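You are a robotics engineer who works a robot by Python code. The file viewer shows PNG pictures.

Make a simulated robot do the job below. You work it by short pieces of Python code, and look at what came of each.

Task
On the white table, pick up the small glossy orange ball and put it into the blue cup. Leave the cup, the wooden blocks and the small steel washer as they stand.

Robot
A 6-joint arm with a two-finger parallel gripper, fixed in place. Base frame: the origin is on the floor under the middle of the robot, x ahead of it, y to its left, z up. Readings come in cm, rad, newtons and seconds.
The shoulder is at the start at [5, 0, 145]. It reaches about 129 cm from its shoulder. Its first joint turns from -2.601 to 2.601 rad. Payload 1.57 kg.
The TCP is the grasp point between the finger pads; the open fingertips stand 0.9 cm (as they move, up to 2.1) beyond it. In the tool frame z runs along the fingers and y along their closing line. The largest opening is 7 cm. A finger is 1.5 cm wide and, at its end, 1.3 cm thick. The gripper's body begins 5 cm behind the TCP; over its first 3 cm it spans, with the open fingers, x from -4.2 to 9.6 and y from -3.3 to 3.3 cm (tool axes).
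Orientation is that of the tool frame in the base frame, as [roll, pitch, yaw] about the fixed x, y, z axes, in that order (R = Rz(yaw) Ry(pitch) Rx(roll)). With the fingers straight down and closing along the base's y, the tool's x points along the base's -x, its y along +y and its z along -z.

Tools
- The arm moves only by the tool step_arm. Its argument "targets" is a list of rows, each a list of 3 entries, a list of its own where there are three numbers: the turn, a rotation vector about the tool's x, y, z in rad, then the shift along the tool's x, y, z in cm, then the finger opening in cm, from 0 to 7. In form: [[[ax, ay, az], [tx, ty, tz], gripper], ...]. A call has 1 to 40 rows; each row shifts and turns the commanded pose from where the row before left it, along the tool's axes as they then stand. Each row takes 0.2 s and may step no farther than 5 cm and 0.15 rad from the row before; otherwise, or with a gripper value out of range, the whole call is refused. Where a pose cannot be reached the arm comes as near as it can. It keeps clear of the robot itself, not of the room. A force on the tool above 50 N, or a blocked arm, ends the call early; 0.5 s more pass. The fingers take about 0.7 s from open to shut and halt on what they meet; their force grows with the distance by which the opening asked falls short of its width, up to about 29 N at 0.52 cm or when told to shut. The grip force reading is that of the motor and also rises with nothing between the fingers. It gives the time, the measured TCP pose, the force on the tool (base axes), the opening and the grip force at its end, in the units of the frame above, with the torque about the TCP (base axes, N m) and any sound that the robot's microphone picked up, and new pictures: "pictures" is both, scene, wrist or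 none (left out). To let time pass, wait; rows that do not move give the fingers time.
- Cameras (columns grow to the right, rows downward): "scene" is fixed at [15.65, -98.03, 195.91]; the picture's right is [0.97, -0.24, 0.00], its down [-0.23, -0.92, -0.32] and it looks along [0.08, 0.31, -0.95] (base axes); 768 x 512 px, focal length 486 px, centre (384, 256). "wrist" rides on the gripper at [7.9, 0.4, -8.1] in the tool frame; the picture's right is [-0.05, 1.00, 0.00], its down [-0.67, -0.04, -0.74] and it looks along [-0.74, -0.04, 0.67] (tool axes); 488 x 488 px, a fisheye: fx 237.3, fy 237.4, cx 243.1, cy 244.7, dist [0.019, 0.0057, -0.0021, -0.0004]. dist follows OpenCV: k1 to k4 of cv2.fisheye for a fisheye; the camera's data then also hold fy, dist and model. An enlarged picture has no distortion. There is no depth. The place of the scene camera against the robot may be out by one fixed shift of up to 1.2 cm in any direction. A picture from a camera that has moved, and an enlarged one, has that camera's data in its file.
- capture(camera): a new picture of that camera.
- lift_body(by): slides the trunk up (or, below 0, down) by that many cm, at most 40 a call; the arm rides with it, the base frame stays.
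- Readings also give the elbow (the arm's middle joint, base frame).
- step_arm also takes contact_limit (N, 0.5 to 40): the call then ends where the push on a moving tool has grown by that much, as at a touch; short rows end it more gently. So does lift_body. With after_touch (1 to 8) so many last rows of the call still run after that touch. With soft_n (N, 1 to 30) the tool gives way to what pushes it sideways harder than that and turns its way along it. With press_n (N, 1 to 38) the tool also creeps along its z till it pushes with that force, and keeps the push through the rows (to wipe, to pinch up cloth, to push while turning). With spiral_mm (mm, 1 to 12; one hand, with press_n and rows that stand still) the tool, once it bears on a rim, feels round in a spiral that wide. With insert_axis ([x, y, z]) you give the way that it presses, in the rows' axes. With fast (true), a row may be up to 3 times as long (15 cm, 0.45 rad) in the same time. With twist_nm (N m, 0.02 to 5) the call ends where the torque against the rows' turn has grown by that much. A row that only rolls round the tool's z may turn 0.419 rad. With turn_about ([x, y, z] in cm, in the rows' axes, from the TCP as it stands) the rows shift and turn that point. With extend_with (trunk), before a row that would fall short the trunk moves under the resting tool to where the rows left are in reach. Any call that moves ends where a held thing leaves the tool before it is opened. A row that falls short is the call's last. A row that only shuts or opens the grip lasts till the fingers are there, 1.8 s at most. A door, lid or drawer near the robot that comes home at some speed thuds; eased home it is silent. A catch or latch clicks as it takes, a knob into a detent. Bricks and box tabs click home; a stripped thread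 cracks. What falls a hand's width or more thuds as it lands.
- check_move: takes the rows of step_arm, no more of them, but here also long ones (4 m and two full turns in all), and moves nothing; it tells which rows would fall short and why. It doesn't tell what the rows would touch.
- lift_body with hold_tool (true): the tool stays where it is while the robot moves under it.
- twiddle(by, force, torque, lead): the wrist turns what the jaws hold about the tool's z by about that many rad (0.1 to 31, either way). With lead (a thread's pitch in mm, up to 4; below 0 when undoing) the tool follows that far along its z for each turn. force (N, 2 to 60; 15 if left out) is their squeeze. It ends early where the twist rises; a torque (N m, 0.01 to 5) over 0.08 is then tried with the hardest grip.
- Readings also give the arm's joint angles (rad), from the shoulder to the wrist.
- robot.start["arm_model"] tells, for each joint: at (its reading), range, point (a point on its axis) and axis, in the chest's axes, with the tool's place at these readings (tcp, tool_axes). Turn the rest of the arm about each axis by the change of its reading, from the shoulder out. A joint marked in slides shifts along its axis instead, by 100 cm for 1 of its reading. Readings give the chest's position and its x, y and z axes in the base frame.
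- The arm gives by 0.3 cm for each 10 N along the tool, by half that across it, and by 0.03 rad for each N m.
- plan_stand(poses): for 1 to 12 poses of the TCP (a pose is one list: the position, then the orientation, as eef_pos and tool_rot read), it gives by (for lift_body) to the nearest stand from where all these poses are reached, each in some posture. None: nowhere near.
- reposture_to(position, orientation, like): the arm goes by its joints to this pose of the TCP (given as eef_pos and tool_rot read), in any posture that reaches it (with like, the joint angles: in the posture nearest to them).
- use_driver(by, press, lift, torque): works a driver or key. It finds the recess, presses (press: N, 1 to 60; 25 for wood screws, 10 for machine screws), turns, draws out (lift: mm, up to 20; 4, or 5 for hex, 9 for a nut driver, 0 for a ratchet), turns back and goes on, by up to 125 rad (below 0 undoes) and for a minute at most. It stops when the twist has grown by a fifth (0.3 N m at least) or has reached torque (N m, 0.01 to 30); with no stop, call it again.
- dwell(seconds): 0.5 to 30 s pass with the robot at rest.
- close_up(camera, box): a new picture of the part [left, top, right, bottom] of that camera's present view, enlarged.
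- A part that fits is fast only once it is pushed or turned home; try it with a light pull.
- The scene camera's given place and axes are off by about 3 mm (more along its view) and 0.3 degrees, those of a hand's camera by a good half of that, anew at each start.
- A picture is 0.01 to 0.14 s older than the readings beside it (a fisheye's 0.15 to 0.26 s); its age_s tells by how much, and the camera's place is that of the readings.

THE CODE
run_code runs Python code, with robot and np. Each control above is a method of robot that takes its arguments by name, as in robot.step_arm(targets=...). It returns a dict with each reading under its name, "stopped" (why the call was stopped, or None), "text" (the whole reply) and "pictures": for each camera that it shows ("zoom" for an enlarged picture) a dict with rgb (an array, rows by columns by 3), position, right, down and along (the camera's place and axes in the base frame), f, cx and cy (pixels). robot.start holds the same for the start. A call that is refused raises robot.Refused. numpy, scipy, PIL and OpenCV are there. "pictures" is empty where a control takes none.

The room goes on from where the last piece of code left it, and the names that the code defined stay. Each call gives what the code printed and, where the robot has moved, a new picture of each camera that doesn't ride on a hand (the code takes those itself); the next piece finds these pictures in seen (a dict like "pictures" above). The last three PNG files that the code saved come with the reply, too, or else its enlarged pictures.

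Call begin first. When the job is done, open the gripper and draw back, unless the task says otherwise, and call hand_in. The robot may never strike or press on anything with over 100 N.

Request:
begin()

```text
The code runs in /workdir/runs/start0.
time_s: 0.0
eef_pos: [44.18, -41.55, 126.34]
tool_rot: [-3.141, 0.0, -3.141]
wrist_force: [0.6, 0.6, 1.0]
torque: [-0.01, -0.01, 0.02]
finger_gap: 6.96
grasp_force: 0.1
joint angles: [0.815, 0.0, 0.051, 0.04, 0.0, -1.571, -0.815]
elbow: [37.34, -34.06, 144.82]
trunk travel left (down, up): [-94.5, 2.5]
chest position: [-0.06, -0.02, 144.88]
chest axes: [[1.0, 0.0, 0.0001], [0.0, 1.0, 0.0], [-0.0001, 0.0, 1.0]]
at 0 s; pictures: scene
```

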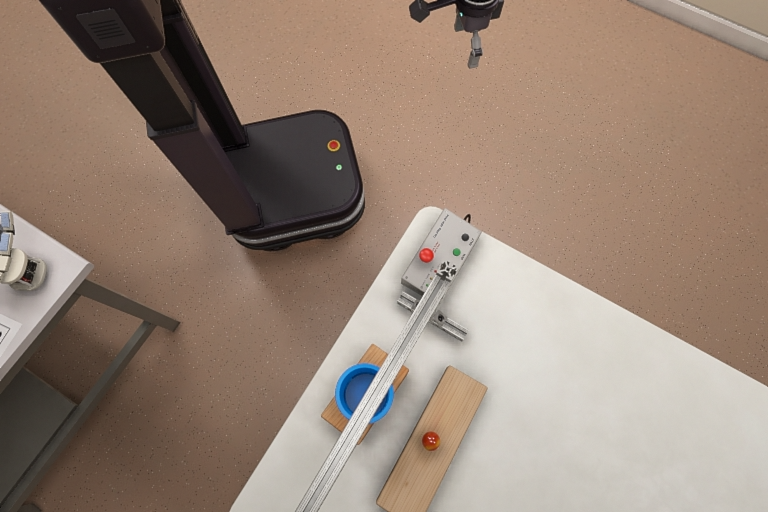

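```python
print({k:v for k,v in robot.start.items() if k!='pictures'})
print({k:{a:b for a,b in v.items() if a!='rgb'} for k,v in robot.start['pictures'].items()})
r=robot.close_up(camera='scene',box=[300,320,510,512])
r=robot.close_up(camera='scene',box=[370,190,520,350])
r=robot.capture(camera='wrist')
from PIL import Image
Image.fromarray(r['pictures']['wrist']['rgb']).save('w.png')
print({k:{a:b for a,b in v.items() if a!='rgb'} for k,v in r['pictures'].items()})
```

```text
{'stopped': None, 'text': 'time_s: 0.0\neef_pos: [44.18, -41.55, 126.34]\ntool_rot: [-3.141, 0.0, -3.141]\nwrist_force: [0.6, 0.6, 1.0]\ntorque: [-0.01, -0.01, 0.02]\nfinger_gap: 6.96\ngrasp_force: 0.1\njoint angles: [0.815, 0.0, 0.051, 0.04, 0.0, -1.571, -0.815]\nelbow: [37.34, -34.06, 144.82]\ntrunk travel left (down, up): [-94.5, 2.5]\nchest position: [-0.06, -0.02, 144.88]\nchest axes: [[1.0, 0.0, 0.0001], [0.0, 1.0, 0.0], [-0.0001, 0.0, 1.0]]', 'time_s': 0.0, 'eef_pos': [44.18, -41.55, 126.34], 'tool_rot': [-3.141, 0.0, -3.141], 'wrist_force': [0.6, 0.6, 1.0], 'torque': [-0.01, -0.01, 0.02], 'finger_gap': 6.96, 'grasp_force': 0.1, 'joint angles': [0.815, 0.0, 0.051, 0.04, 0.0, -1.571, -0.815], 'elbow': [37.34, -34.06, 144.82], 'trunk travel left (down, up)': [-94.5, 2.5], 'chest position': [-0.06, -0.02, 144.88], 'chest axes': [[1.0, 0.0, 0.0001], [0.0, 1.0, 0.0], [-0.0001, 0.0, 1.0]], 'arm_model': {'at': [0.81455, 0.00017, 0.05061, 0.04102, 0.0, -1.5708, -0.81437], 'range': [[-2.56563, 2.56563], [0.0, 0.0], [0.0, 0.31416], [0.0, 0.31416], [-2.86234, 2.86234], [-2.00713, 2.00713], [-3.00197, 3.00197]], 'point': [[5.02, 0.0, -10.99], [5.02, 0.0, 0.01], [33.2, -29.87, 0.01], [37.39, -34.31, 0.01], [37.39, -34.31, 0.01], [44.25, -41.58, 0.01], [44.25, -41.58, -6.49]], 'axis': [[-0.0001, 0.0, -1.0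], [0.0, 0.0, 0.0], [0.6863, -0.7274, -0.0001], [0.6863, -0.7274, -0.0001], [0.6863, -0.7274, -0.0001], [-0.7274, -0.6863, 0.0002], [-0.0002, 0.0, -1.0]], 'slides': [False, False, True, True, False, False, False], 'tcp': [44.25, -41.58, -18.6], 'tool_axes': [[-1.0, 0.0001, 0.0002], [0.0001, 1.0, 0.0], [-0.0002, 0.0, -1.0]]}}
{'scene': {'position': array([ 15.65, -98.03, 195.91]), 'right': array([ 0.9701, -0.2428,  0.    ]), 'down': array([-0.2303, -0.9204, -0.316 ]), 'along': array([ 0.0767,  0.3065, -0.9488]), 'f': 485.7, 'cx': 384.0, 'cy': 256.0, 'age_s': 0.104}, 'wrist': {'position': array([ 36.34, -41.19, 134.42]), 'right': array([0.0543, 0.9985, 0.    ]), 'down': array([ 0.6664, -0.0363,  0.7447]), 'along': array([ 0.7436, -0.0404, -0.6674]), 'f': 237.3, 'cx': 243.1, 'cy': 244.7, 'fy': 237.4, 'dist': array([ 0.019 ,  0.0057, -0.0021, -0.0004]), 'model': 'fisheye', 'age_s': 0.19}}
{'wrist': {'position': array([ 36.34, -41.19, 134.42]), 'right': array([0.0543, 0.9985, 0.    ]), 'down': array([ 0.6664, -0.0363,  0.7447]), 'along': array([ 0.7436, -0.0404, -0.6674]), 'f': 237.3, 'cx': 243.1, 'cy': 244.7, 'fy': 237.4, 'dist': array([ 0.019 ,  0.0057, -0.0021, -0.0004]), 'model': 'fisheye', 'age_s': 0.19}}
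at 0 s; pictures: w.png
```

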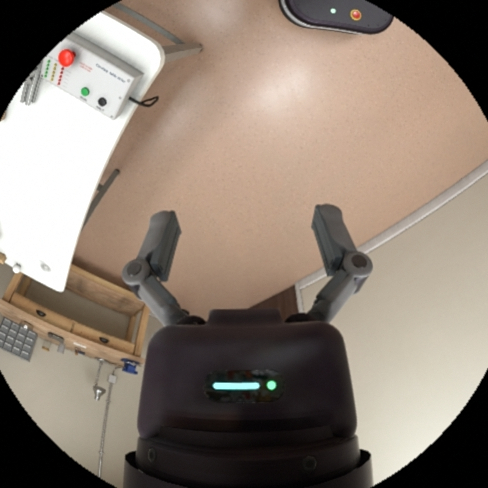

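```python
def cu(cam,box,name):
    r=robot.close_up(camera=cam,box=box)
    p=r['pictures']['zoom']
    Image.fromarray(p['rgb']).save(name)
    return p
z1=cu('scene',[300,320,510,512],'a.png')
z2=cu('scene',[370,190,520,350],'b.png')
z3=cu('scene',[400,410,464,474],'c.png')
print({a:b for a,b in z1.items() if a!='rgb'}, z1['rgb'].shape)
```

```text
{'position': array([ 15.65, -98.03, 195.91]), 'right': array([ 0.9701, -0.2428,  0.    ]), 'down': array([-0.2303, -0.9204, -0.316 ]), 'along': array([ 0.0767,  0.3065, -0.9488]), 'f': 1295.2, 'cx': 328.0, 'cy': -170.7, 'age_s': 0.104} (512, 768, 3)
at 0 s; pictures: a.png, b.png, c.png
```

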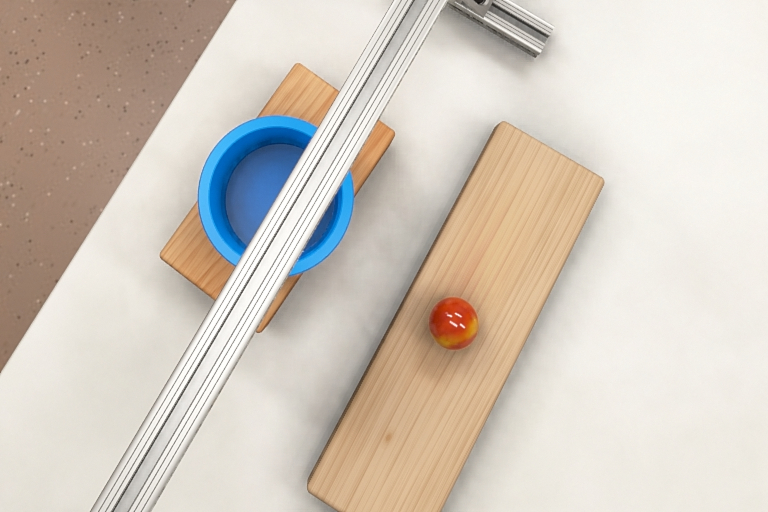

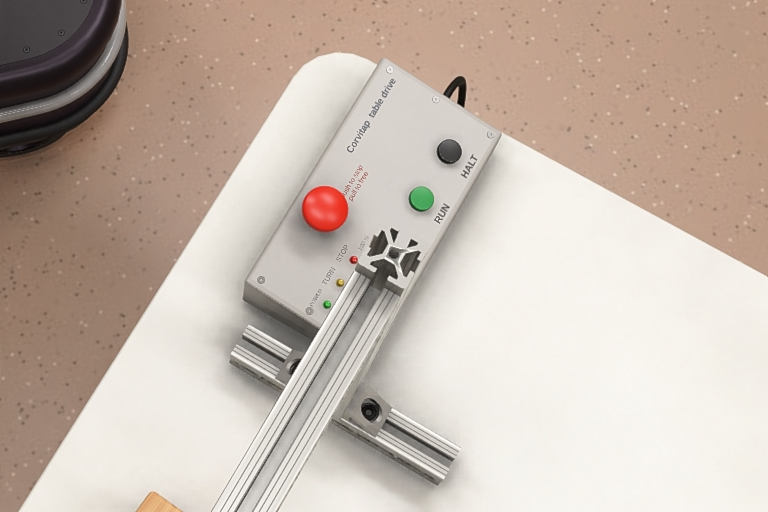

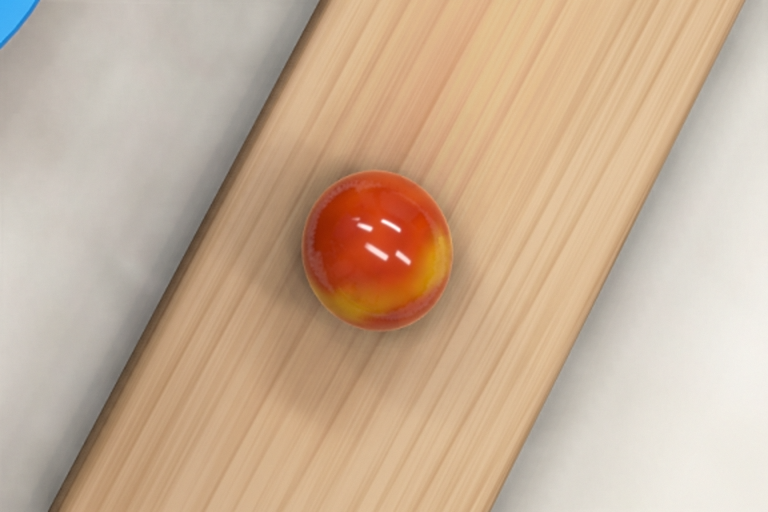

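```python
import cv2
from scipy.spatial.transform import Rotation as Rot
def ray(p,u,v):
    if p.get('model')=='fisheye':
        K=np.array([[p['f'],0,p['cx']],[0,p['fy'],p['cy']],[0,0,1]])
        xd=(u-p['cx'])/p['f']; yd=(v-p['cy'])/p['fy']; td=np.hypot(xd,yd); th=td
        k=p['dist']
        for i in range(20):
            th=td/(1+k[0]*th**2+k[1]*th**4+k[2]*th**6+k[3]*th**8)
        c=np.array([np.sin(th)*xd/max(td,1e-9),np.sin(th)*yd/max(td,1e-9),np.cos(th)])
    else:
        c=np.array([(u-p['cx'])/p['f'],(v-p['cy'])/p['f'],1])
    d=c[0]*p['right']+c[1]*p['down']+c[2]*p['along']
    return np.array(p['position'],float),d/np.linalg.norm(d)
def tri(*rays):
    A=np.zeros((3,3));b=np.zeros(3)
    for o,d in rays:
        M=np.eye(3)-np.outer(d,d);A+=M;b+=M@o
    x=np.linalg.solve(A,b)
    return x,[round(float(np.linalg.norm(np.cross(x-o,d))),2) for o,d in rays]
def atz(r,z):
    o,d=r; return o+d*(z-o[2])/d[2]
def proj(p,X):
    v=np.array(X,float)-p['position']; c=np.array([v@p['right'],v@p['down'],v@p['along']])
    if p.get('model')=='fisheye':
        rr=np.hypot(c[0],c[1]); th=np.arctan2(rr,c[2]);k=p['dist']
        td=th*(1+k[0]*th**2+k[1]*th**4+k[2]*th**6+k[3]*th**8)
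        return np.array([p['cx']+p['f']*td*c[0]/rr,p['cy']+p['fy']*td*c[1]/rr])
    return np.array([p['cx']+p['f']*c[0]/c[2],p['cy']+p['f']*c[1]/c[2]])
np.set_printoptions(precision=2,suppress=True)
S=robot.start['pictures']['scene']; W0=r['pictures']['wrist'] if 'wrist' in r['pictures'] else robot.start['pictures']['wrist']
print('red',tri(ray(z2,325,208),ray(W0,67,58)))
print('green',tri(ray(z2,421,198),ray(W0,85,91)))
print('black',tri(ray(z2,449,151),ray(W0,102,101)))
zz=cu('wrist',[0,0,200,200],'a.png')
zz2=cu('wrist',[0,150,200,350],'b.png')
```

```text
red (array([ 32.38, -68.32,  97.83]), [0.04, 0.04])
green (array([ 39.23, -68.47,  95.38]), [0.18, 0.18])
black (array([ 42.03, -65.67,  95.42]), [0.23, 0.23])
at 0 s; pictures: a.png, b.png
```

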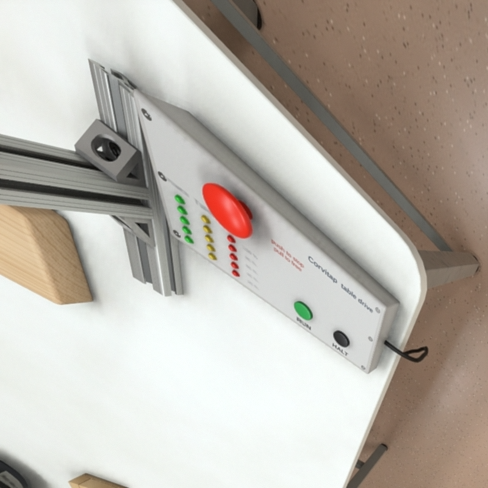

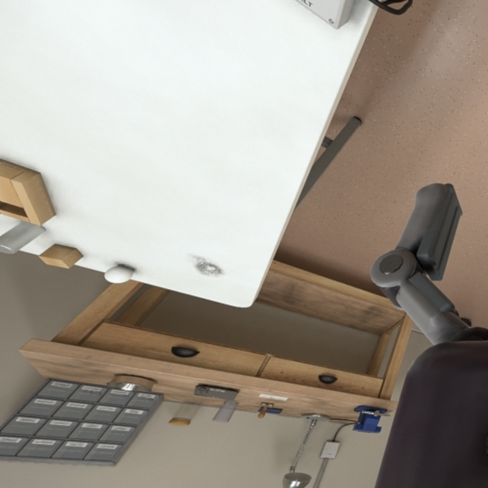

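```python
for z in (88,90,92):
    print(z,'table corner',atz(ray(S,428,207),z),'edge',atz(ray(S,231,510),z),atz(ray(S,766,386),z),'foot',atz(ray(z2,238,345),z+2),atz(ray(z2,450,462),z+2))
for z in (110,115,120,125):
    print(z,'post top',atz(ray(z2,392,257),z),'rail end',atz(ray(S,307,511),z))
for z in (92,96,100,104):
    print(z,'cup',atz(ray(z1,276,196),z),'ball',atz(ray(z3,377,250),z))
print('foot bracket',tri(ray(z2,293,365),ray(zz,105,148)))
print('blk corner',tri(ray(z1,604,180),ray(zz,63,297)), tri(ray(z1,503,122),ray(zz,25,213)))
print(W0['position'],zz['position'])
```

```text
88 table corner [ 37.75 -53.62  88.  ] edge [ -18.19 -107.56   88.  ] [  96.9  -111.69   88.  ] foot [ 25.15 -74.2   90.  ] [ 37.11 -85.62  90.  ]
90 table corner [ 37.34 -54.44  90.  ] edge [ -17.56 -107.38   90.  ] [  95.39 -111.44   90.  ] foot [ 24.97 -74.65  92.  ] [ 36.7  -85.85  92.  ]
92 table corner [ 36.93 -55.27  92.  ] edge [ -16.93 -107.2    92.  ] [  93.88 -111.18   92.  ] foot [ 24.79 -75.1   94.  ] [ 36.3  -86.09  94.  ]
110 post top [ 33.29 -75.83 110.  ] rail end [   0.39 -108.68  110.  ]
115 post top [ 32.26 -77.12 115.  ] rail end [   1.28 -108.06  115.  ]
120 post top [ 31.24 -78.41 120.  ] rail end [   2.17 -107.44  120.  ]
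125 post top [ 30.21 -79.7  125.  ] rail end [   3.05 -106.82  125.  ]
92 cup [ 12.9  -92.46  92.  ] ball [  23.71 -104.65   92.  ]
96 cup [ 13.01 -92.67  96.  ] ball [  23.4  -104.39   96.  ]
100 cup [ 13.11 -92.89 100.  ] ball [  23.09 -104.14  100.  ]
104 cup [ 13.22 -93.1  104.  ] ball [  22.78 -103.88  104.  ]
foot bracket (array([ 28.  , -77.65,  95.39]), [0.15, 0.15])
blk corner (array([ 37.01, -97.41,  93.72]), [0.48, 0.48]) (array([ 30.96, -91.44,  94.28]), [0.21, 0.21])
[ 36.34 -41.19 134.42] [ 36.34 -41.19 134.42]
at 0 s; pictures: none, as the robot has not moved
```

```python
state={}
def upd(r):
    state['p']=np.array(r['eef_pos'],float); state['R']=Rot.from_euler('xyz',r['tool_rot']).as_matrix(); state['r']=r
    return r
upd(robot.start)
def rows_to(p,R,g,step=3.0,astep=0.1,p0=None,R0=None):
    p0=state['p'] if p0 is None else p0; R0=state['R'] if R0 is None else R0
    p=np.array(p,float)
    rv=Rot.from_matrix(R0.T@R).as_rotvec()
    n=int(max(1,np.ceil(np.linalg.norm(p-p0)/step),np.ceil(np.linalg.norm(rv)/astep)))
    rows=[];Rc=R0.copy()
    for i in range(n):
        rows.append([(rv/n).tolist(),(Rc.T@((p-p0)/n)).tolist(),g])
        Rc=Rc@Rot.from_rotvec(rv/n).as_matrix()
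    return rows
def brief(r):
    print({k:r.get(k) for k in ['stopped','eef_pos','tool_rot','wrist_force','finger_gap','grasp_force','joint angles','chest position']})
    t=r['text']
    for l in t.split('\n'):
        if not any(l.startswith(k) for k in ['time_s','eef_pos','tool_rot','wrist_force','torque','finger_gap','grasp_force','joint angles','elbow','trunk travel','chest ']): print('  ',l)
def goto(p,R,g,step=3.0,astep=0.1,**kw):
    r=upd(robot.step_arm(targets=rows_to(p,R,g,step,astep),**kw)); brief(r); return r
def Rtool(az,tilt,roll=0):
    # az: heading of the arm (base), tilt: fingers lean outward from straight down, roll about tool z (0: camera on robot side)
    R0=np.diag([-1.,1,-1])
    return Rot.from_euler('z',az).as_matrix()@Rot.from_euler('y',-tilt).as_matrix()@R0@Rot.from_euler('z',roll).as_matrix()
def tcp_from(az,rad,zarm,R):
    return np.array([5+rad*np.cos(az),rad*np.sin(az),zarm])+18.6*R[:,2]
def save(p,name,scale=1):
    im=Image.fromarray(p['rgb'])
    if scale!=1: im=im.resize((int(im.width*scale),int(im.height*scale)),Image.LANCZOS)
    im.save(name)
R=Rtool(-1.4,0.45); p=tcp_from(-1.4,55,144.9,R); print(p,R)
rows=rows_to(p,R,7)
print(robot.check_move(targets=rows)['text'])
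```

```text
[ 15.72 -62.17 128.15] [[-0.15  0.99  0.07]
 [ 0.89  0.17 -0.43]
 [-0.43  0.   -0.9 ]]
would fall short: row 3 (row 3: the arm can't take that pose from this posture; short by 1.2 cm and 0.052 rad; another posture of the arm reaches the last pose; with extend_with the robot looks for a place from which the rows are in reach)
at 0 s; pictures: scene
```

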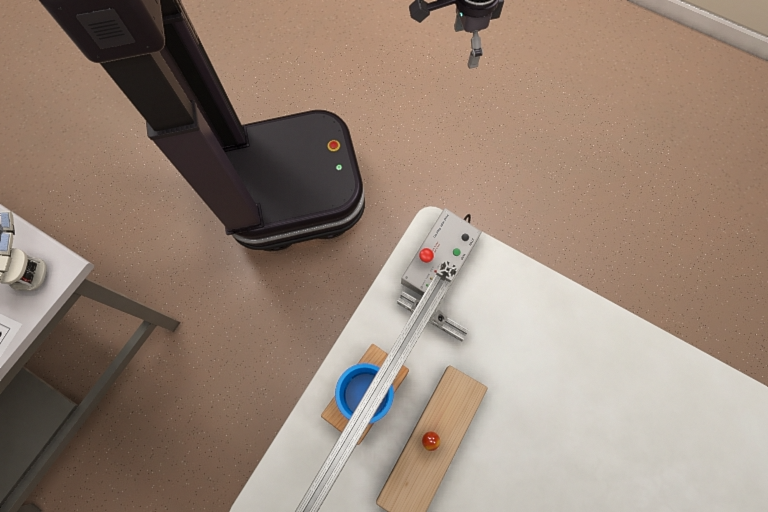

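```python
def fk(q):
    # q: q1, wrist radius, arm height, q5, q6, q7
    R=Rot.from_euler('z',-q[0]).as_matrix()@Rot.from_euler('x',q[3]).as_matrix()@Rot.from_euler('y',-(q[4]+np.pi/2)).as_matrix()@np.diag([-1.,1,-1])@Rot.from_euler('z',q[5]).as_matrix()
    w=np.array([4.96+q[1]*np.cos(q[0]),-0.02-q[1]*np.sin(q[0]),q[2]])
    return w+18.58*R[:,2],R
def qnow():
    r=state['r'];j=r['joint angles']
    return np.array([j[0],47.97+100*(j[2]+j[3]),r['chest position'][2],j[4],j[5],j[6]])
def rows_q(q,g,step=3.0,astep=0.1,q0=None):
    q0=qnow() if q0 is None else q0; q=np.array(q,float)
    n=1
    while True:
        P=[(state['p'],state['R'])]+[fk(q0+(q-q0)*(i+1)/n) for i in range(n)]
        rows=[];ok=True
        for (a,Ra),(b,Rb) in zip(P[:-1],P[1:]):
            rv=Rot.from_matrix(Ra.T@Rb).as_rotvec(); t=Ra.T@(b-a)
            if np.linalg.norm(rv)>astep or np.linalg.norm(t)>step: ok=False
            rows.append([rv.tolist(),t.tolist(),g])
        if ok or n>=40: return rows
        n+=1
def goq(q,g,step=3.0,astep=0.1,**kw):
    rows=rows_q(q,g,step,astep)
    c=robot.check_move(targets=rows)['text']
    if 'would fall short' in c:
        print(c); return None
    r=upd(robot.step_arm(targets=rows,**kw)); brief(r); return r
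print(qnow(),fk(qnow()))
r=goq([1.4,55,144.88,0,-1.571+0.45,0],7,pictures='wrist')
if r: W1=r['pictures']['wrist']; save(W1,'w.png',2)
```

```text
[  0.81  57.07 144.88   0.    -1.57  -0.81] (array([ 44.1 , -41.55, 126.3 ]), array([[-1.,  0., -0.],
       [-0.,  1.,  0.],
       [ 0.,  0., -1.]]))
{'stopped': None, 'eef_pos': [15.7, -62.13, 128.24], 'tool_rot': [3.14, 0.449, 1.738], 'wrist_force': [-0.3, -0.1, -0.6], 'finger_gap': 6.96, 'grasp_force': 0.1, 'joint angles': [1.4, 0.0, 0.04, 0.031, 0.0, -1.124, 0.003], 'chest position': [-0.07, -0.02, 144.92]}
   joints allow a turn about the tool's z of: [2.967, -2.967]
at 4 s; pictures: scene, w.png
```

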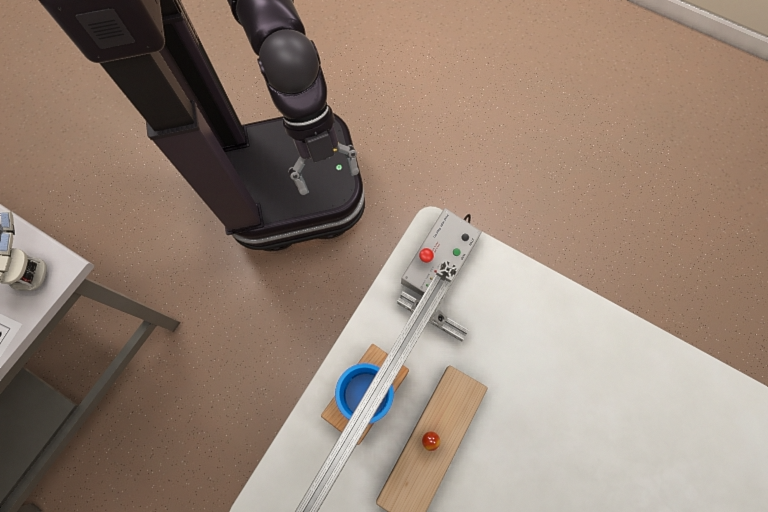

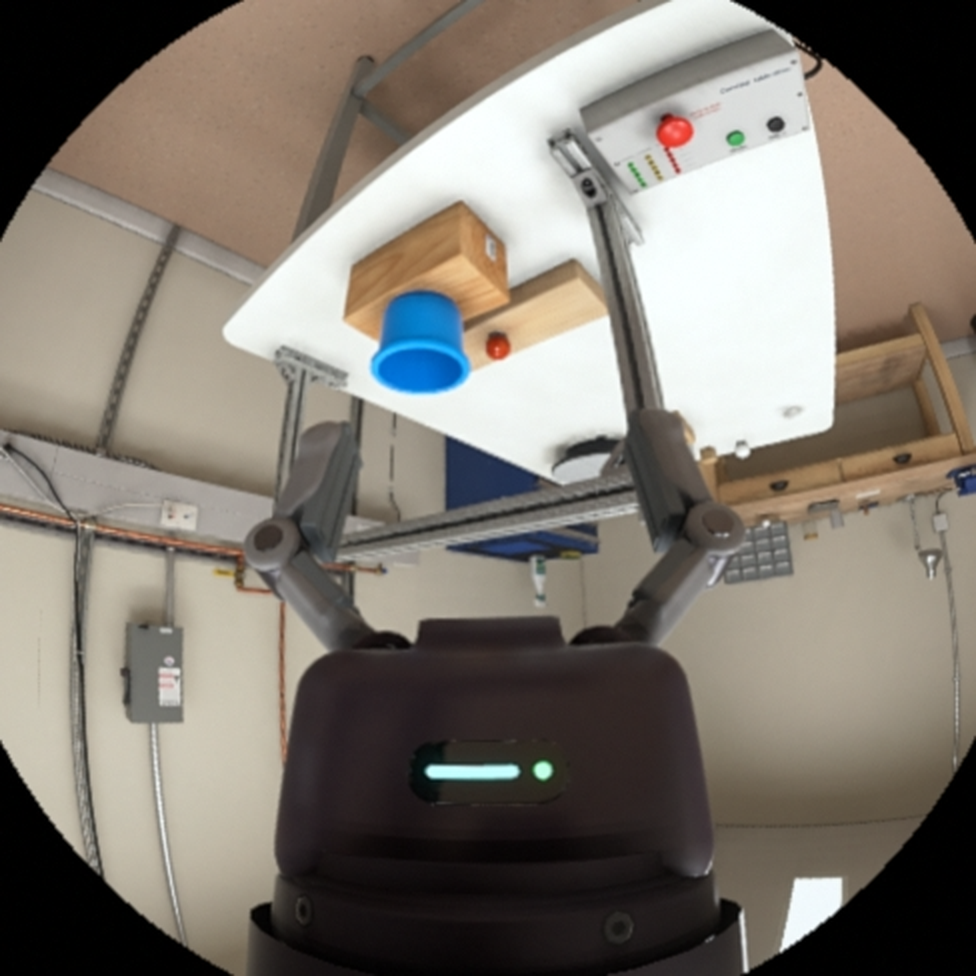

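```python
w1=cu('wrist',[160,90,310,210],'a.png')
w2=cu('wrist',[130,160,360,320],'b.png')
w3=cu('wrist',[229,153,269,193],'c.png')
print(W1['position'])
```

```text
[ 14.38 -51.55 132.05]
at 4 s; pictures: a.png, b.png, c.png
```

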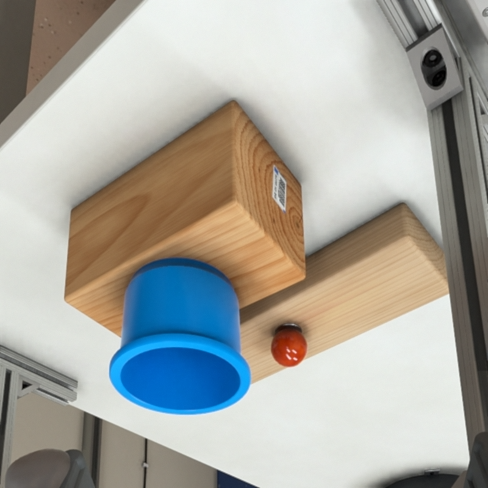

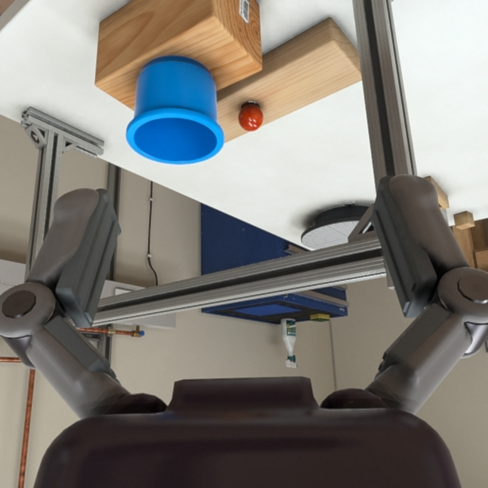

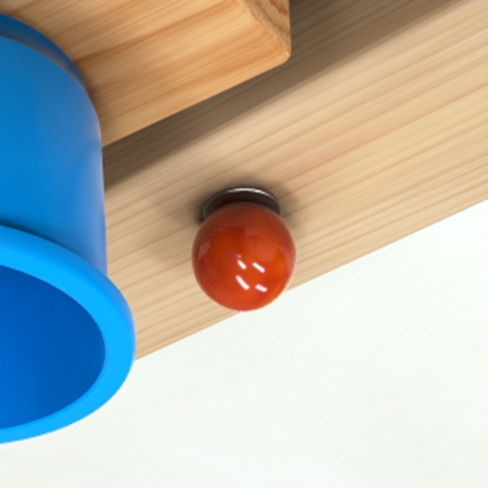

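```python
B,e=tri(ray(z3,377.5,250),ray(w3,244,256)); print('ball',B,e)
print('diam scene',151/z3['f']*np.linalg.norm(B-z3['position'])*np.cos(0.36),'wrist',104/w3['f']*np.linalg.norm(B-w3['position']))
print('cup rim centre',tri(ray(z1,276,196),ray(w1,180,374)))
print('tall blk top corners',tri(ray(z1,298,63),ray(w1,234,198)),tri(ray(z1,395,131),ray(w1,305,278)),tri(ray(z1,160,257),ray(w1,65,299)))
print('low blk top corners',tri(ray(z1,503,122),ray(w1,408,234)),tri(ray(z1,604,180),ray(w1,452,291)))
# rail: planes from scene edges, intersect wrist rays
def plane(p,a,b):
    o,d1=ray(p,*a);_,d2=ray(p,*b);n=np.cross(d1,d2);return o,n/np.linalg.norm(n)
def hit(r,pl):
    o,d=r;return o+d*((pl[0]-o)@pl[1])/(d@pl[1])
plL=plane(z1,(393,0),(91,511)); plR=plane(z1,(449,0),(153,511))
for name,px in [('lower edge',(200,275)),('lower edge',(350,245)),('upper edge',(200,311)),('upper edge',(380,278))]:
    print(name,hit(ray(w2,*px),plL),hit(ray(w2,*px),plR))
print('far foot',[atz(ray(w2,*px),91) for px in [(25,108),(103,143)]])
print('blk bottom', [atz(ray(w1,234,100),z) for z in (89,90,91)])
```

```text
ball [  23.27 -104.35   96.89] [0.07, 0.07]
diam scene 3.619242635185287 wrist 3.65918404325991
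cup rim centre (array([ 13.27, -93.26, 106.91]), [0.03, 0.03])
tall blk top corners (array([ 16.76, -84.08,  99.81]), [0.1, 0.1]) (array([ 22.39, -90.6 , 100.14]), [0.12, 0.12]) (array([  4.31, -94.93,  99.82]), [0.08, 0.08])
low blk top corners (array([ 31.  , -91.54,  94.67]), [0.11, 0.11]) (array([ 37.07, -97.54,  94.91]), [0.17, 0.17])
lower edge [ 15.79 -92.06 122.15] [ 15.92 -95.78 121.24]
lower edge [ 26.4  -81.5  122.43] [ 27.51 -84.26 121.54]
upper edge [ 15.8  -92.32 125.48] [ 15.92 -95.88 124.91]
upper edge [ 27.84 -80.29 125.2 ] [ 29.03 -82.83 124.59]
far foot [array([  -9.87, -113.39,   91.  ]), array([   0.03, -122.85,   91.  ])]
blk bottom [array([ 16.9 , -86.31,  89.  ]), array([ 16.84, -85.5 ,  90.  ]), array([ 16.78, -84.69,  91.  ])]
at 4 s; pictures: none, as the robot has not moved
```

```python
s1=cu('scene',[200,0,400,200],'a.png')
r=goq([1.4,62,144.9,0,0,1.571],7,pictures='wrist')
s2=cu('scene',[170,0,470,300],'b.png')
save(r['pictures']['wrist'],'w.png',2); W2=r['pictures']['wrist']; print(W2['position'])
```

```text
{'stopped': None, 'eef_pos': [18.72, -79.42, 144.9], 'tool_rot': [1.577, 0.004, 0.171], 'wrist_force': [-0.7, -0.2, 0.6], 'finger_gap': 6.96, 'grasp_force': 0.0, 'joint angles': [1.4, 0.0, 0.073, 0.066, 0.084, -0.005, 1.485], 'chest position': [-0.07, -0.03, 144.89]}
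   joints allow a turn about the tool's z of: [2.094, -4.887]
[ 25.08 -70.07 145.32]
at 8 s; pictures: scene, a.png, b.png, w.png
```

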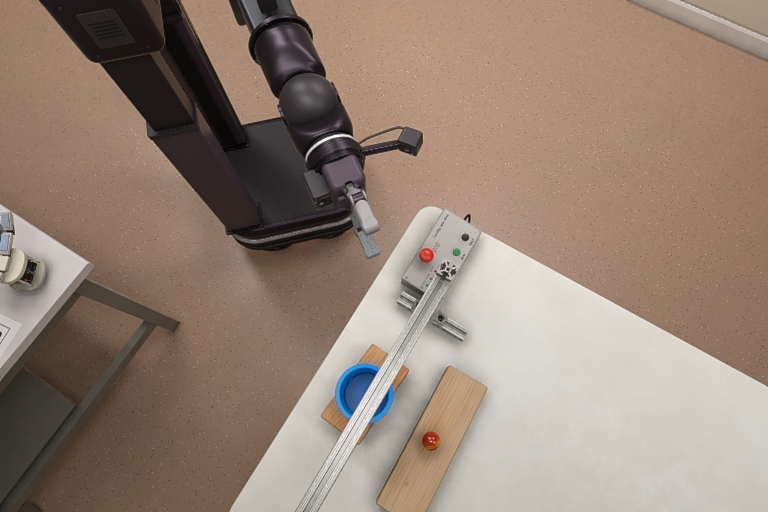

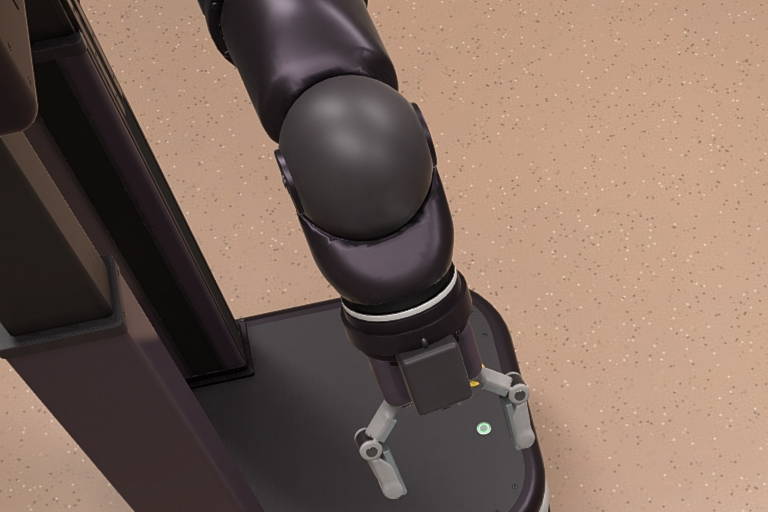

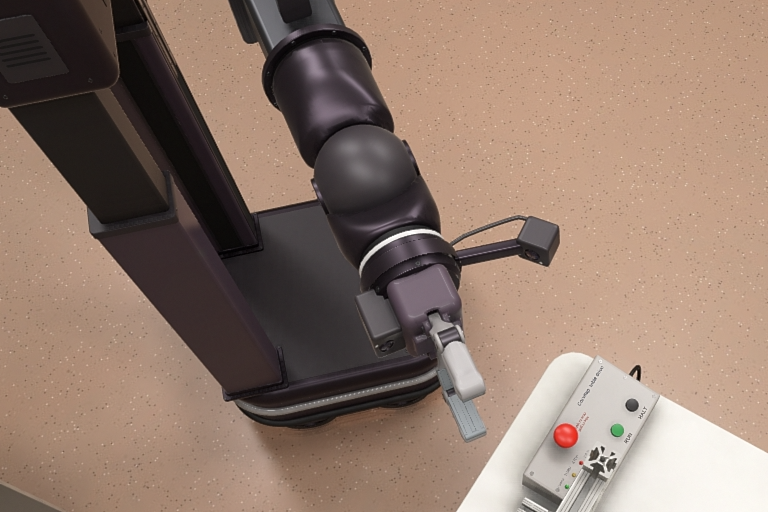

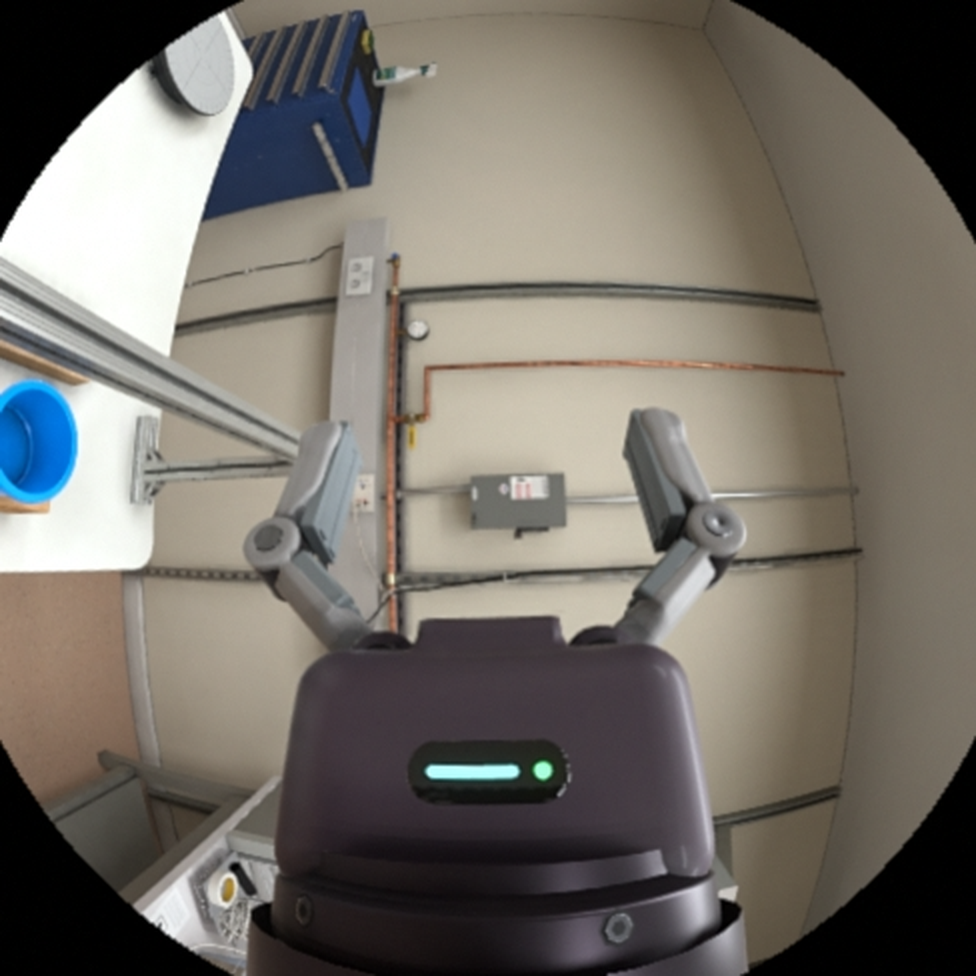

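```python
r=goq([1.4,62,144.9,0,-0.5,1.5],7)
r=goq([1.4,92,144.9,0,-1.2,0],7,pictures='both')
s3=cu('scene',[150,0,500,400],'b.png')
S3=r['pictures']['scene']
save(r['pictures']['wrist'],'w.png',2); W3=r['pictures']['wrist']; print(W3['position'])
```

```text
{'stopped': None, 'eef_pos': [18.32, -77.34, 136.12], 'tool_rot': [2.066, 0.06, 0.203], 'wrist_force': [0.9, -1.8, 0.5], 'finger_gap': 6.96, 'grasp_force': 0.0, 'joint angles': [1.4, 0.0, 0.075, 0.066, 0.0, -0.494, 1.503], 'chest position': [-0.08, -0.03, 144.89]}
   joints allow a turn about the tool's z of: [0.0, 0.0]
would fall short: row 3, 13, 16 (row 3: the arm can't take that pose from this posture; short by 0.9 cm and 0.052 rad; no clear posture reaches the last pose from here; with extend_with the robot looks for a place from which the rows are in reach)
Traceback (most recent call last):
  File "code10", line 4, in <module>
    S3=r['pictures']['scene']
       ~^^^^^^^^^^^^
TypeError: 'NoneType' object is not subscriptable
at 10 s; pictures: scene, b.png
```

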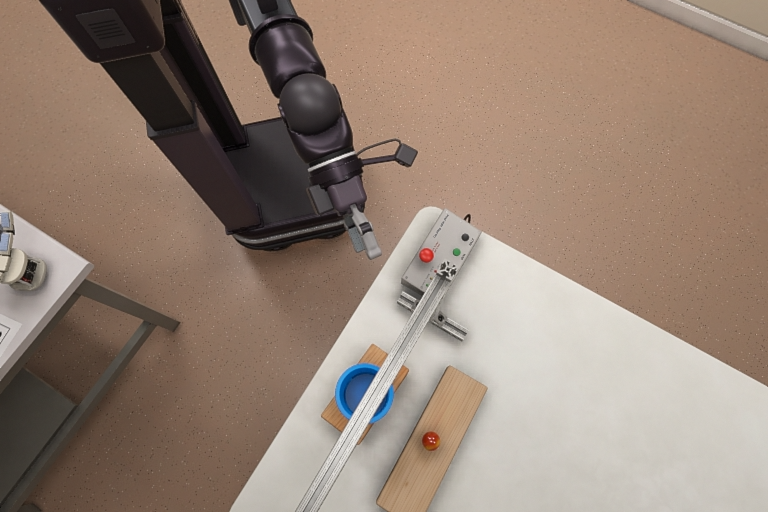

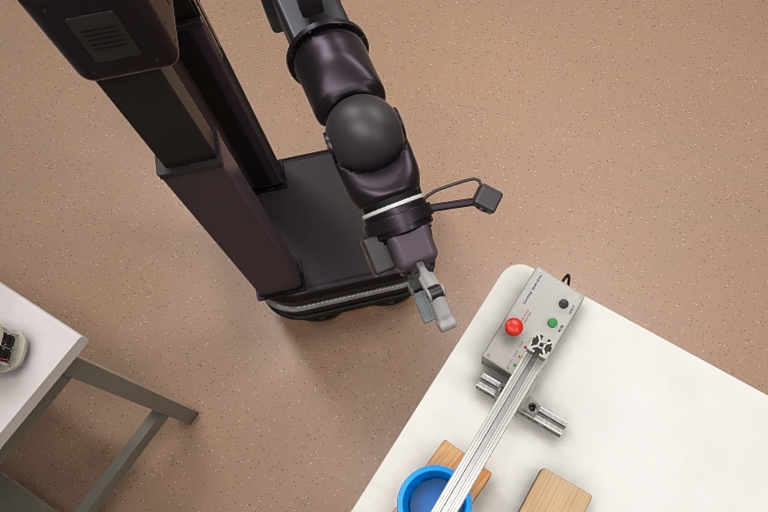

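```python
print(state['r']['text'])
q=qnow();print(q,fk(q)[0],state['p'],Rot.from_matrix(fk(q)[1].T@state['R']).as_rotvec()*100)
def chk(rows): return robot.check_move(targets=rows)['text']
print('zero',chk([[[0,0,0],[0,0,0],7]]))
print('roll',chk([[[0,0,-0.1],[0,0,0],7]]*10))
print('ext',chk(rows_q(q+[0,30,0,0,0,0],7)))
print('pitch',chk(rows_q(q+[0,0,0,0,-0.6,0],7)))
print('up',chk(rows_q(q+[0,0,1.5,0,0,0],7)))
print('down',chk(rows_q(q+[0,0,-1.5,0,0,0],7)))
print('down',chk(rows_q(q+[0,0,-10,0,0,0],7,step=1)))
```

```text
time_s: 9.8
eef_pos: [18.32, -77.34, 136.12]
tool_rot: [2.066, 0.06, 0.203]
wrist_force: [0.9, -1.8, 0.5]
torque: [-0.02, 0.01, 0.02]
finger_gap: 6.96
grasp_force: 0.0
joint angles: [1.4, 0.0, 0.075, 0.066, 0.0, -0.494, 1.503]
elbow: [13.68, -51.42, 145.11]
joints allow a turn about the tool's z of: [0.0, 0.0]
trunk travel left (down, up): [-94.5, 2.5]
chest position: [-0.08, -0.03, 144.89]
chest axes: [[1.0, 0.0, 0.0003], [0.0, 1.0, 0.0001], [-0.0003, -0.0001, 1.0]]
[  1.4   62.07 144.89   0.    -0.49   1.5 ] [ 18.29 -77.31 136.08] [ 18.32 -77.34 136.12] [ 0.02 -0.01 -0.03]
zero every row is in reach
roll every row is in reach
ext would fall short: row 5 (row 5: the arm can't take that pose from this posture; short by 3.1 cm and 0.0 rad; no clear posture reaches the last pose from here; with extend_with the robot looks for a place from which the rows are in reach)
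pitch would fall short: row 3 (row 3: the arm can't take that pose from this posture; short by 1.8 cm and 0.087 rad; no clear posture reaches the last pose from here; with extend_with the robot looks for a place from which the rows are in reach)
up would fall short: row 1 (row 1: the arm can't take that pose from this posture; short by 1.1 cm and 0.0 rad; no clear posture reaches the last pose from here; with extend_with the robot looks for a place from which the rows are in reach)
down would fall short: row 1 (row 1: the arm can't take that pose from this posture; short by 1.7 cm and 0.0 rad; no clear posture reaches the last pose from here; with extend_with the robot looks for a place from which the rows are in reach)
down would fall short: row 1, 2, 3, 4, 5, 6, 7, 8, 9, 10, 11 (row 1: the arm can't take that pose from this posture; short by 1.2 cm and 0.0 rad; no clear posture reaches the last pose from here; with extend_with the robot looks for a place from which the rows are in reach)
at 10 s; pictures: scene
```

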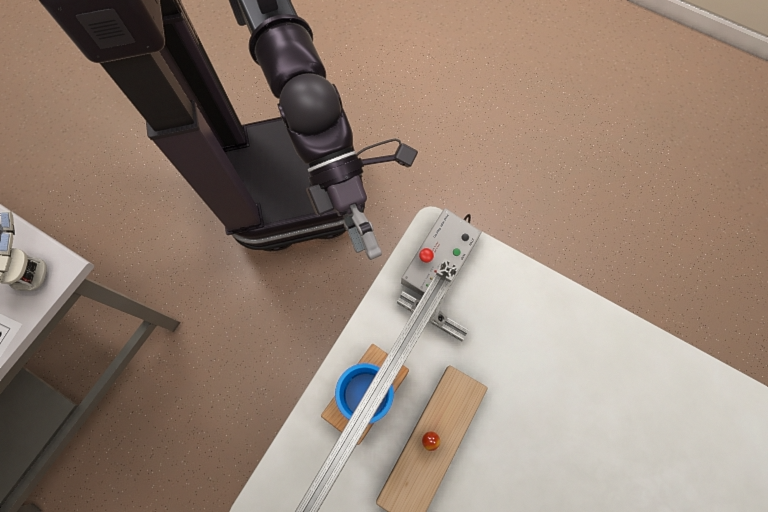

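```python
R=state['R']
for dz in [-0.6,-0.4,-0.2,-0.1,0,0.1,0.2,0.3,0.4,0.5,0.6,0.8,1.0,3,-3]:
    print(dz,chk([[[0,0,0],(R.T@np.array([0,0,dz])).tolist(),7]])[:120])
for dz in [0.1,0.2,0.3,0.4]:
    print(dz,chk([[[0,0,0],(R.T@np.array([0,0,dz])).tolist(),7]]+rows_q(q+[0,30,0,0,0,0],7))[:140])
```

```text
-0.6 would fall short: row 1 (row 1: the arm can't take that pose from this posture; short by 0.8 cm and 0.0 rad; no clear po
-0.4 would fall short: row 1 (row 1: the arm can't take that pose from this posture; short by 0.6 cm and 0.0 rad; no clear po
-0.2 would fall short: row 1 (row 1: the arm can't take that pose from this posture; short by 0.4 cm and 0.0 rad; no clear po
-0.1 would fall short: row 1 (row 1: the arm can't take that pose from this posture; short by 0.3 cm and 0.0 rad; no clear po
0 every row is in reach
0.1 every row is in reach
0.2 every row is in reach
0.3 every row is in reach
0.4 every row is in reach
0.5 every row is in reach
0.6 every row is in reach
0.8 would fall short: row 1 (row 1: the arm can't take that pose from this posture; short by 0.5 cm and 0.0 rad; no clear po
1.0 would fall short: row 1 (row 1: the arm can't take that pose from this posture; short by 0.7 cm and 0.0 rad; no clear po
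3 would fall short: row 1 (row 1: the arm can't take that pose from this posture; short by 2.7 cm and 0.0 rad; no clear po
-3 would fall short: row 1 (row 1: the arm can't take that pose from this posture; short by 3.2 cm and 0.0 rad; no clear po
0.1 every row is in reach
0.2 every row is in reach
0.3 every row is in reach
0.4 every row is in reach
at 10 s; pictures: scene
```

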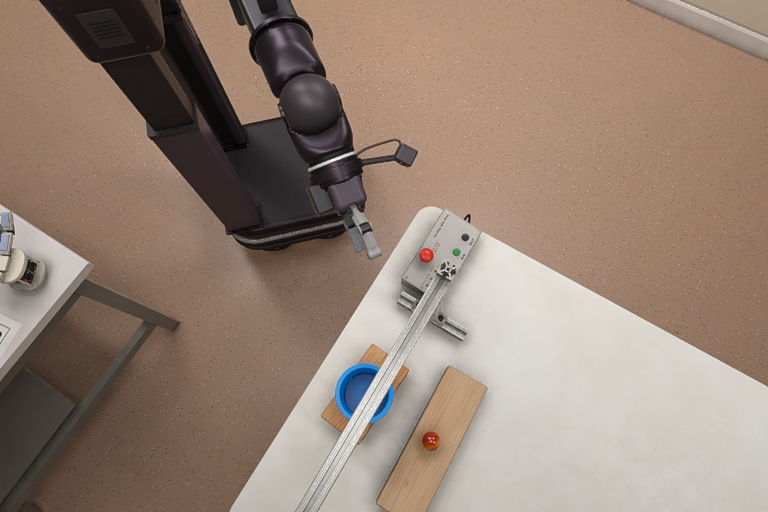

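```python
import re
def zoff():
    # height of the commanded pose against the reachable one
    R=state['R'];o=[]
    for dz in (2,-2):
        t=chk([[[0,0,0],(R.T@np.array([0,0,dz])).tolist(),7]])
        o.append(float(re.search(r'short by ([\d.]+) cm',t).group(1)))
    return (o[0]-o[1])/2
def rows_q(q,g,step=3.0,astep=0.1):
    q0=qnow(); q=np.array(q,float); q[2]=q0[2]
    p0,R0=fk(q0); p0=p0+[0,0,zoff()]
    n=1
    while True:
        P=[(p0,R0)]+[fk(q0+(q-q0)*(i+1)/n) for i in range(n)]
        rows=[];ok=True
        for (a,Ra),(b,Rb) in zip(P[:-1],P[1:]):
            rv=Rot.from_matrix(Ra.T@Rb).as_rotvec(); t=Ra.T@(b-a)
            if np.linalg.norm(rv)>astep or np.linalg.norm(t)>step: ok=False
            rows.append([rv.tolist(),t.tolist(),g])
        if ok or n>=40: return rows
        n+=1
r=goq([1.4,95,144.9,0,-0.6,0],7,pictures='both')
if r:
    s3=cu('scene',[100,0,550,450],'b.png')
    S3=r['pictures']['scene']
    save(r['pictures']['wrist'],'w.png',2); W3=r['pictures']['wrist']; print(W3['position'],zoff())
```

```text
{'stopped': None, 'eef_pos': [23.7, -108.84, 134.39], 'tool_rot': [-3.141, 0.971, 1.748], 'wrist_force': [1.2, 0.8, -0.1], 'finger_gap': 6.96, 'grasp_force': 0.2, 'joint angles': [1.4, 0.0, 0.239, 0.232, 0.009, -0.599, -0.01], 'chest position': [-0.07, -0.03, 144.89]}
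   joints allow a turn about the tool's z of: [2.967, -2.967]
[ 22.23 -97.85 132.39] 0.0
at 13 s; pictures: scene, b.png, w.png
```

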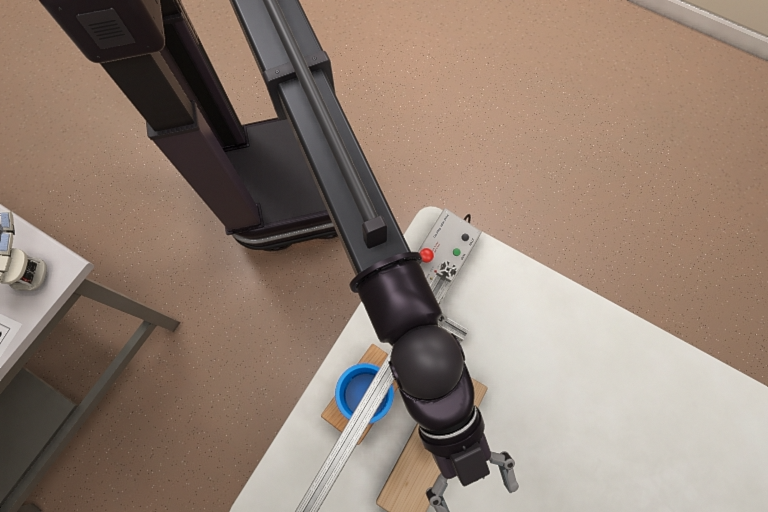

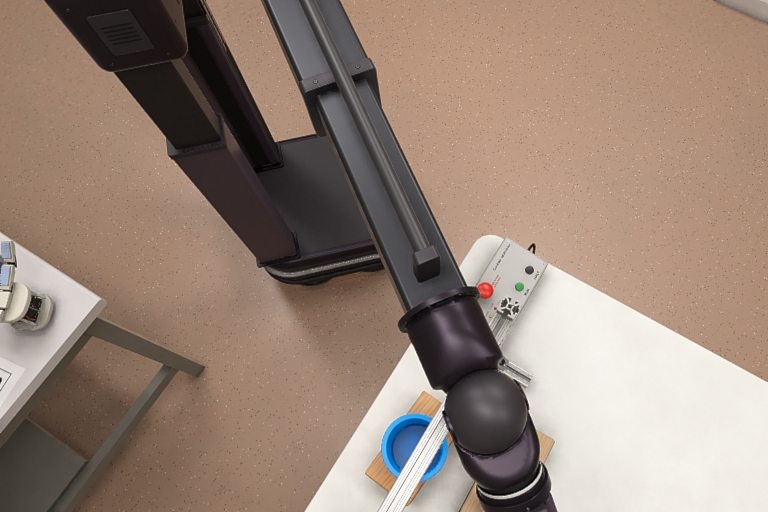

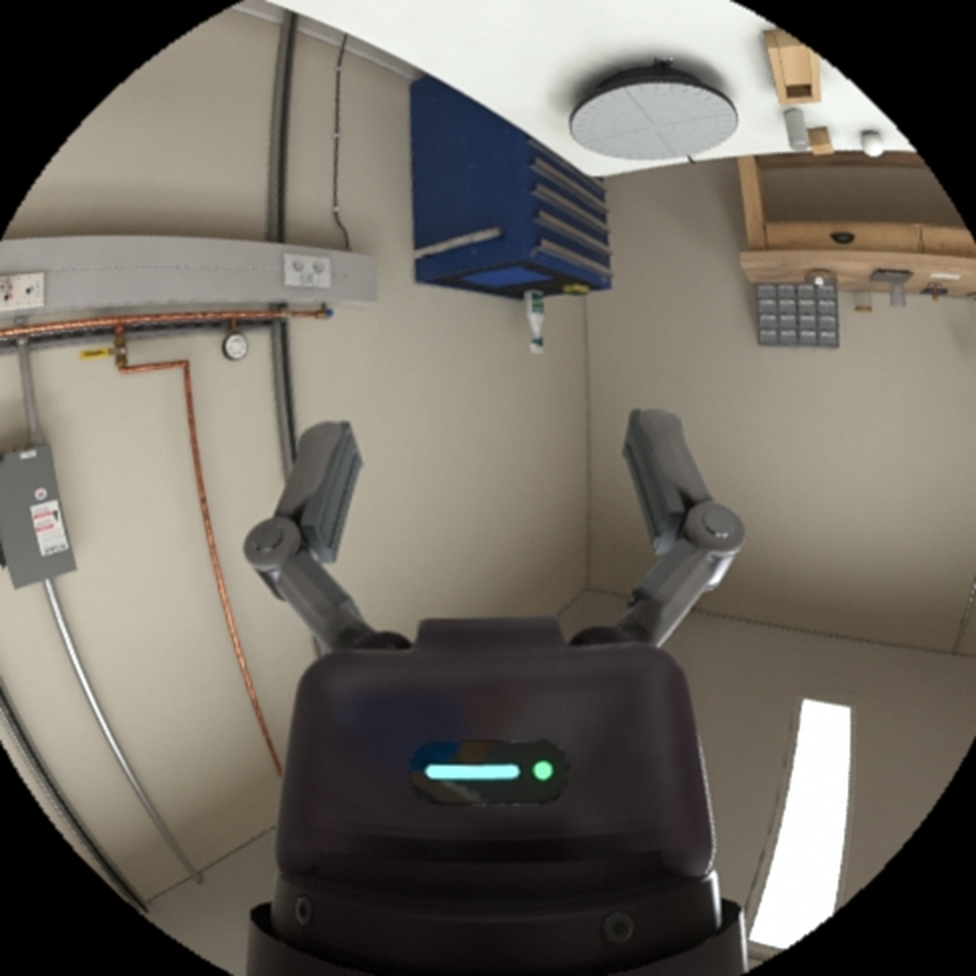

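```python
qa=qnow(); A1=cu('scene',[320,190,470,330],'a.png')
r=goq([1.1,95,144.9,0,-0.4,-1.5],7)
qb=qnow()
c=proj(S,[5+80*np.cos(1.1),-80*np.sin(1.1),148]);print(c)
A2=cu('scene',[int(c[0]-120),int(c[1]-90),min(768,int(c[0]+120)),int(c[1]+90)],'b.png')
r=goq([1.7,95,144.9,0,-0.4,-1.5],7)
qc=qnow()
c=proj(S,[5+80*np.cos(1.7),-80*np.sin(1.7),148]);print(c)
A3=cu('scene',[max(0,int(c[0]-120)),int(c[1]-90),int(c[0]+120),int(c[1]+90)],'c.png')
```

```text
{'stopped': None, 'eef_pos': [55.73, -99.99, 137.57], 'tool_rot': [-1.974, 0.064, -2.704], 'wrist_force': [0.1, -0.1, -0.2], 'finger_gap': 6.96, 'grasp_force': 0.1, 'joint angles': [1.1, 0.0, 0.239, 0.232, -0.014, -0.401, -1.485], 'chest position': [-0.08, -0.04, 144.9]}
   joints allow a turn about the tool's z of: [4.538, -1.396]
[544.51 121.77]
{'stopped': None, 'eef_pos': [-9.41, -111.08, 137.69], 'tool_rot': [-1.975, 0.07, 2.99], 'wrist_force': [0.5, -0.9, 0.0], 'finger_gap': 6.96, 'grasp_force': 0.1, 'joint angles': [1.7, 0.0, 0.237, 0.232, 0.019, -0.403, -1.515], 'chest position': [-0.05, -0.03, 144.9]}
   joints allow a turn about the tool's z of: [4.538, -1.396]
[140.36 283.01]
at 23 s; pictures: scene, a.png, b.png, c.png
```

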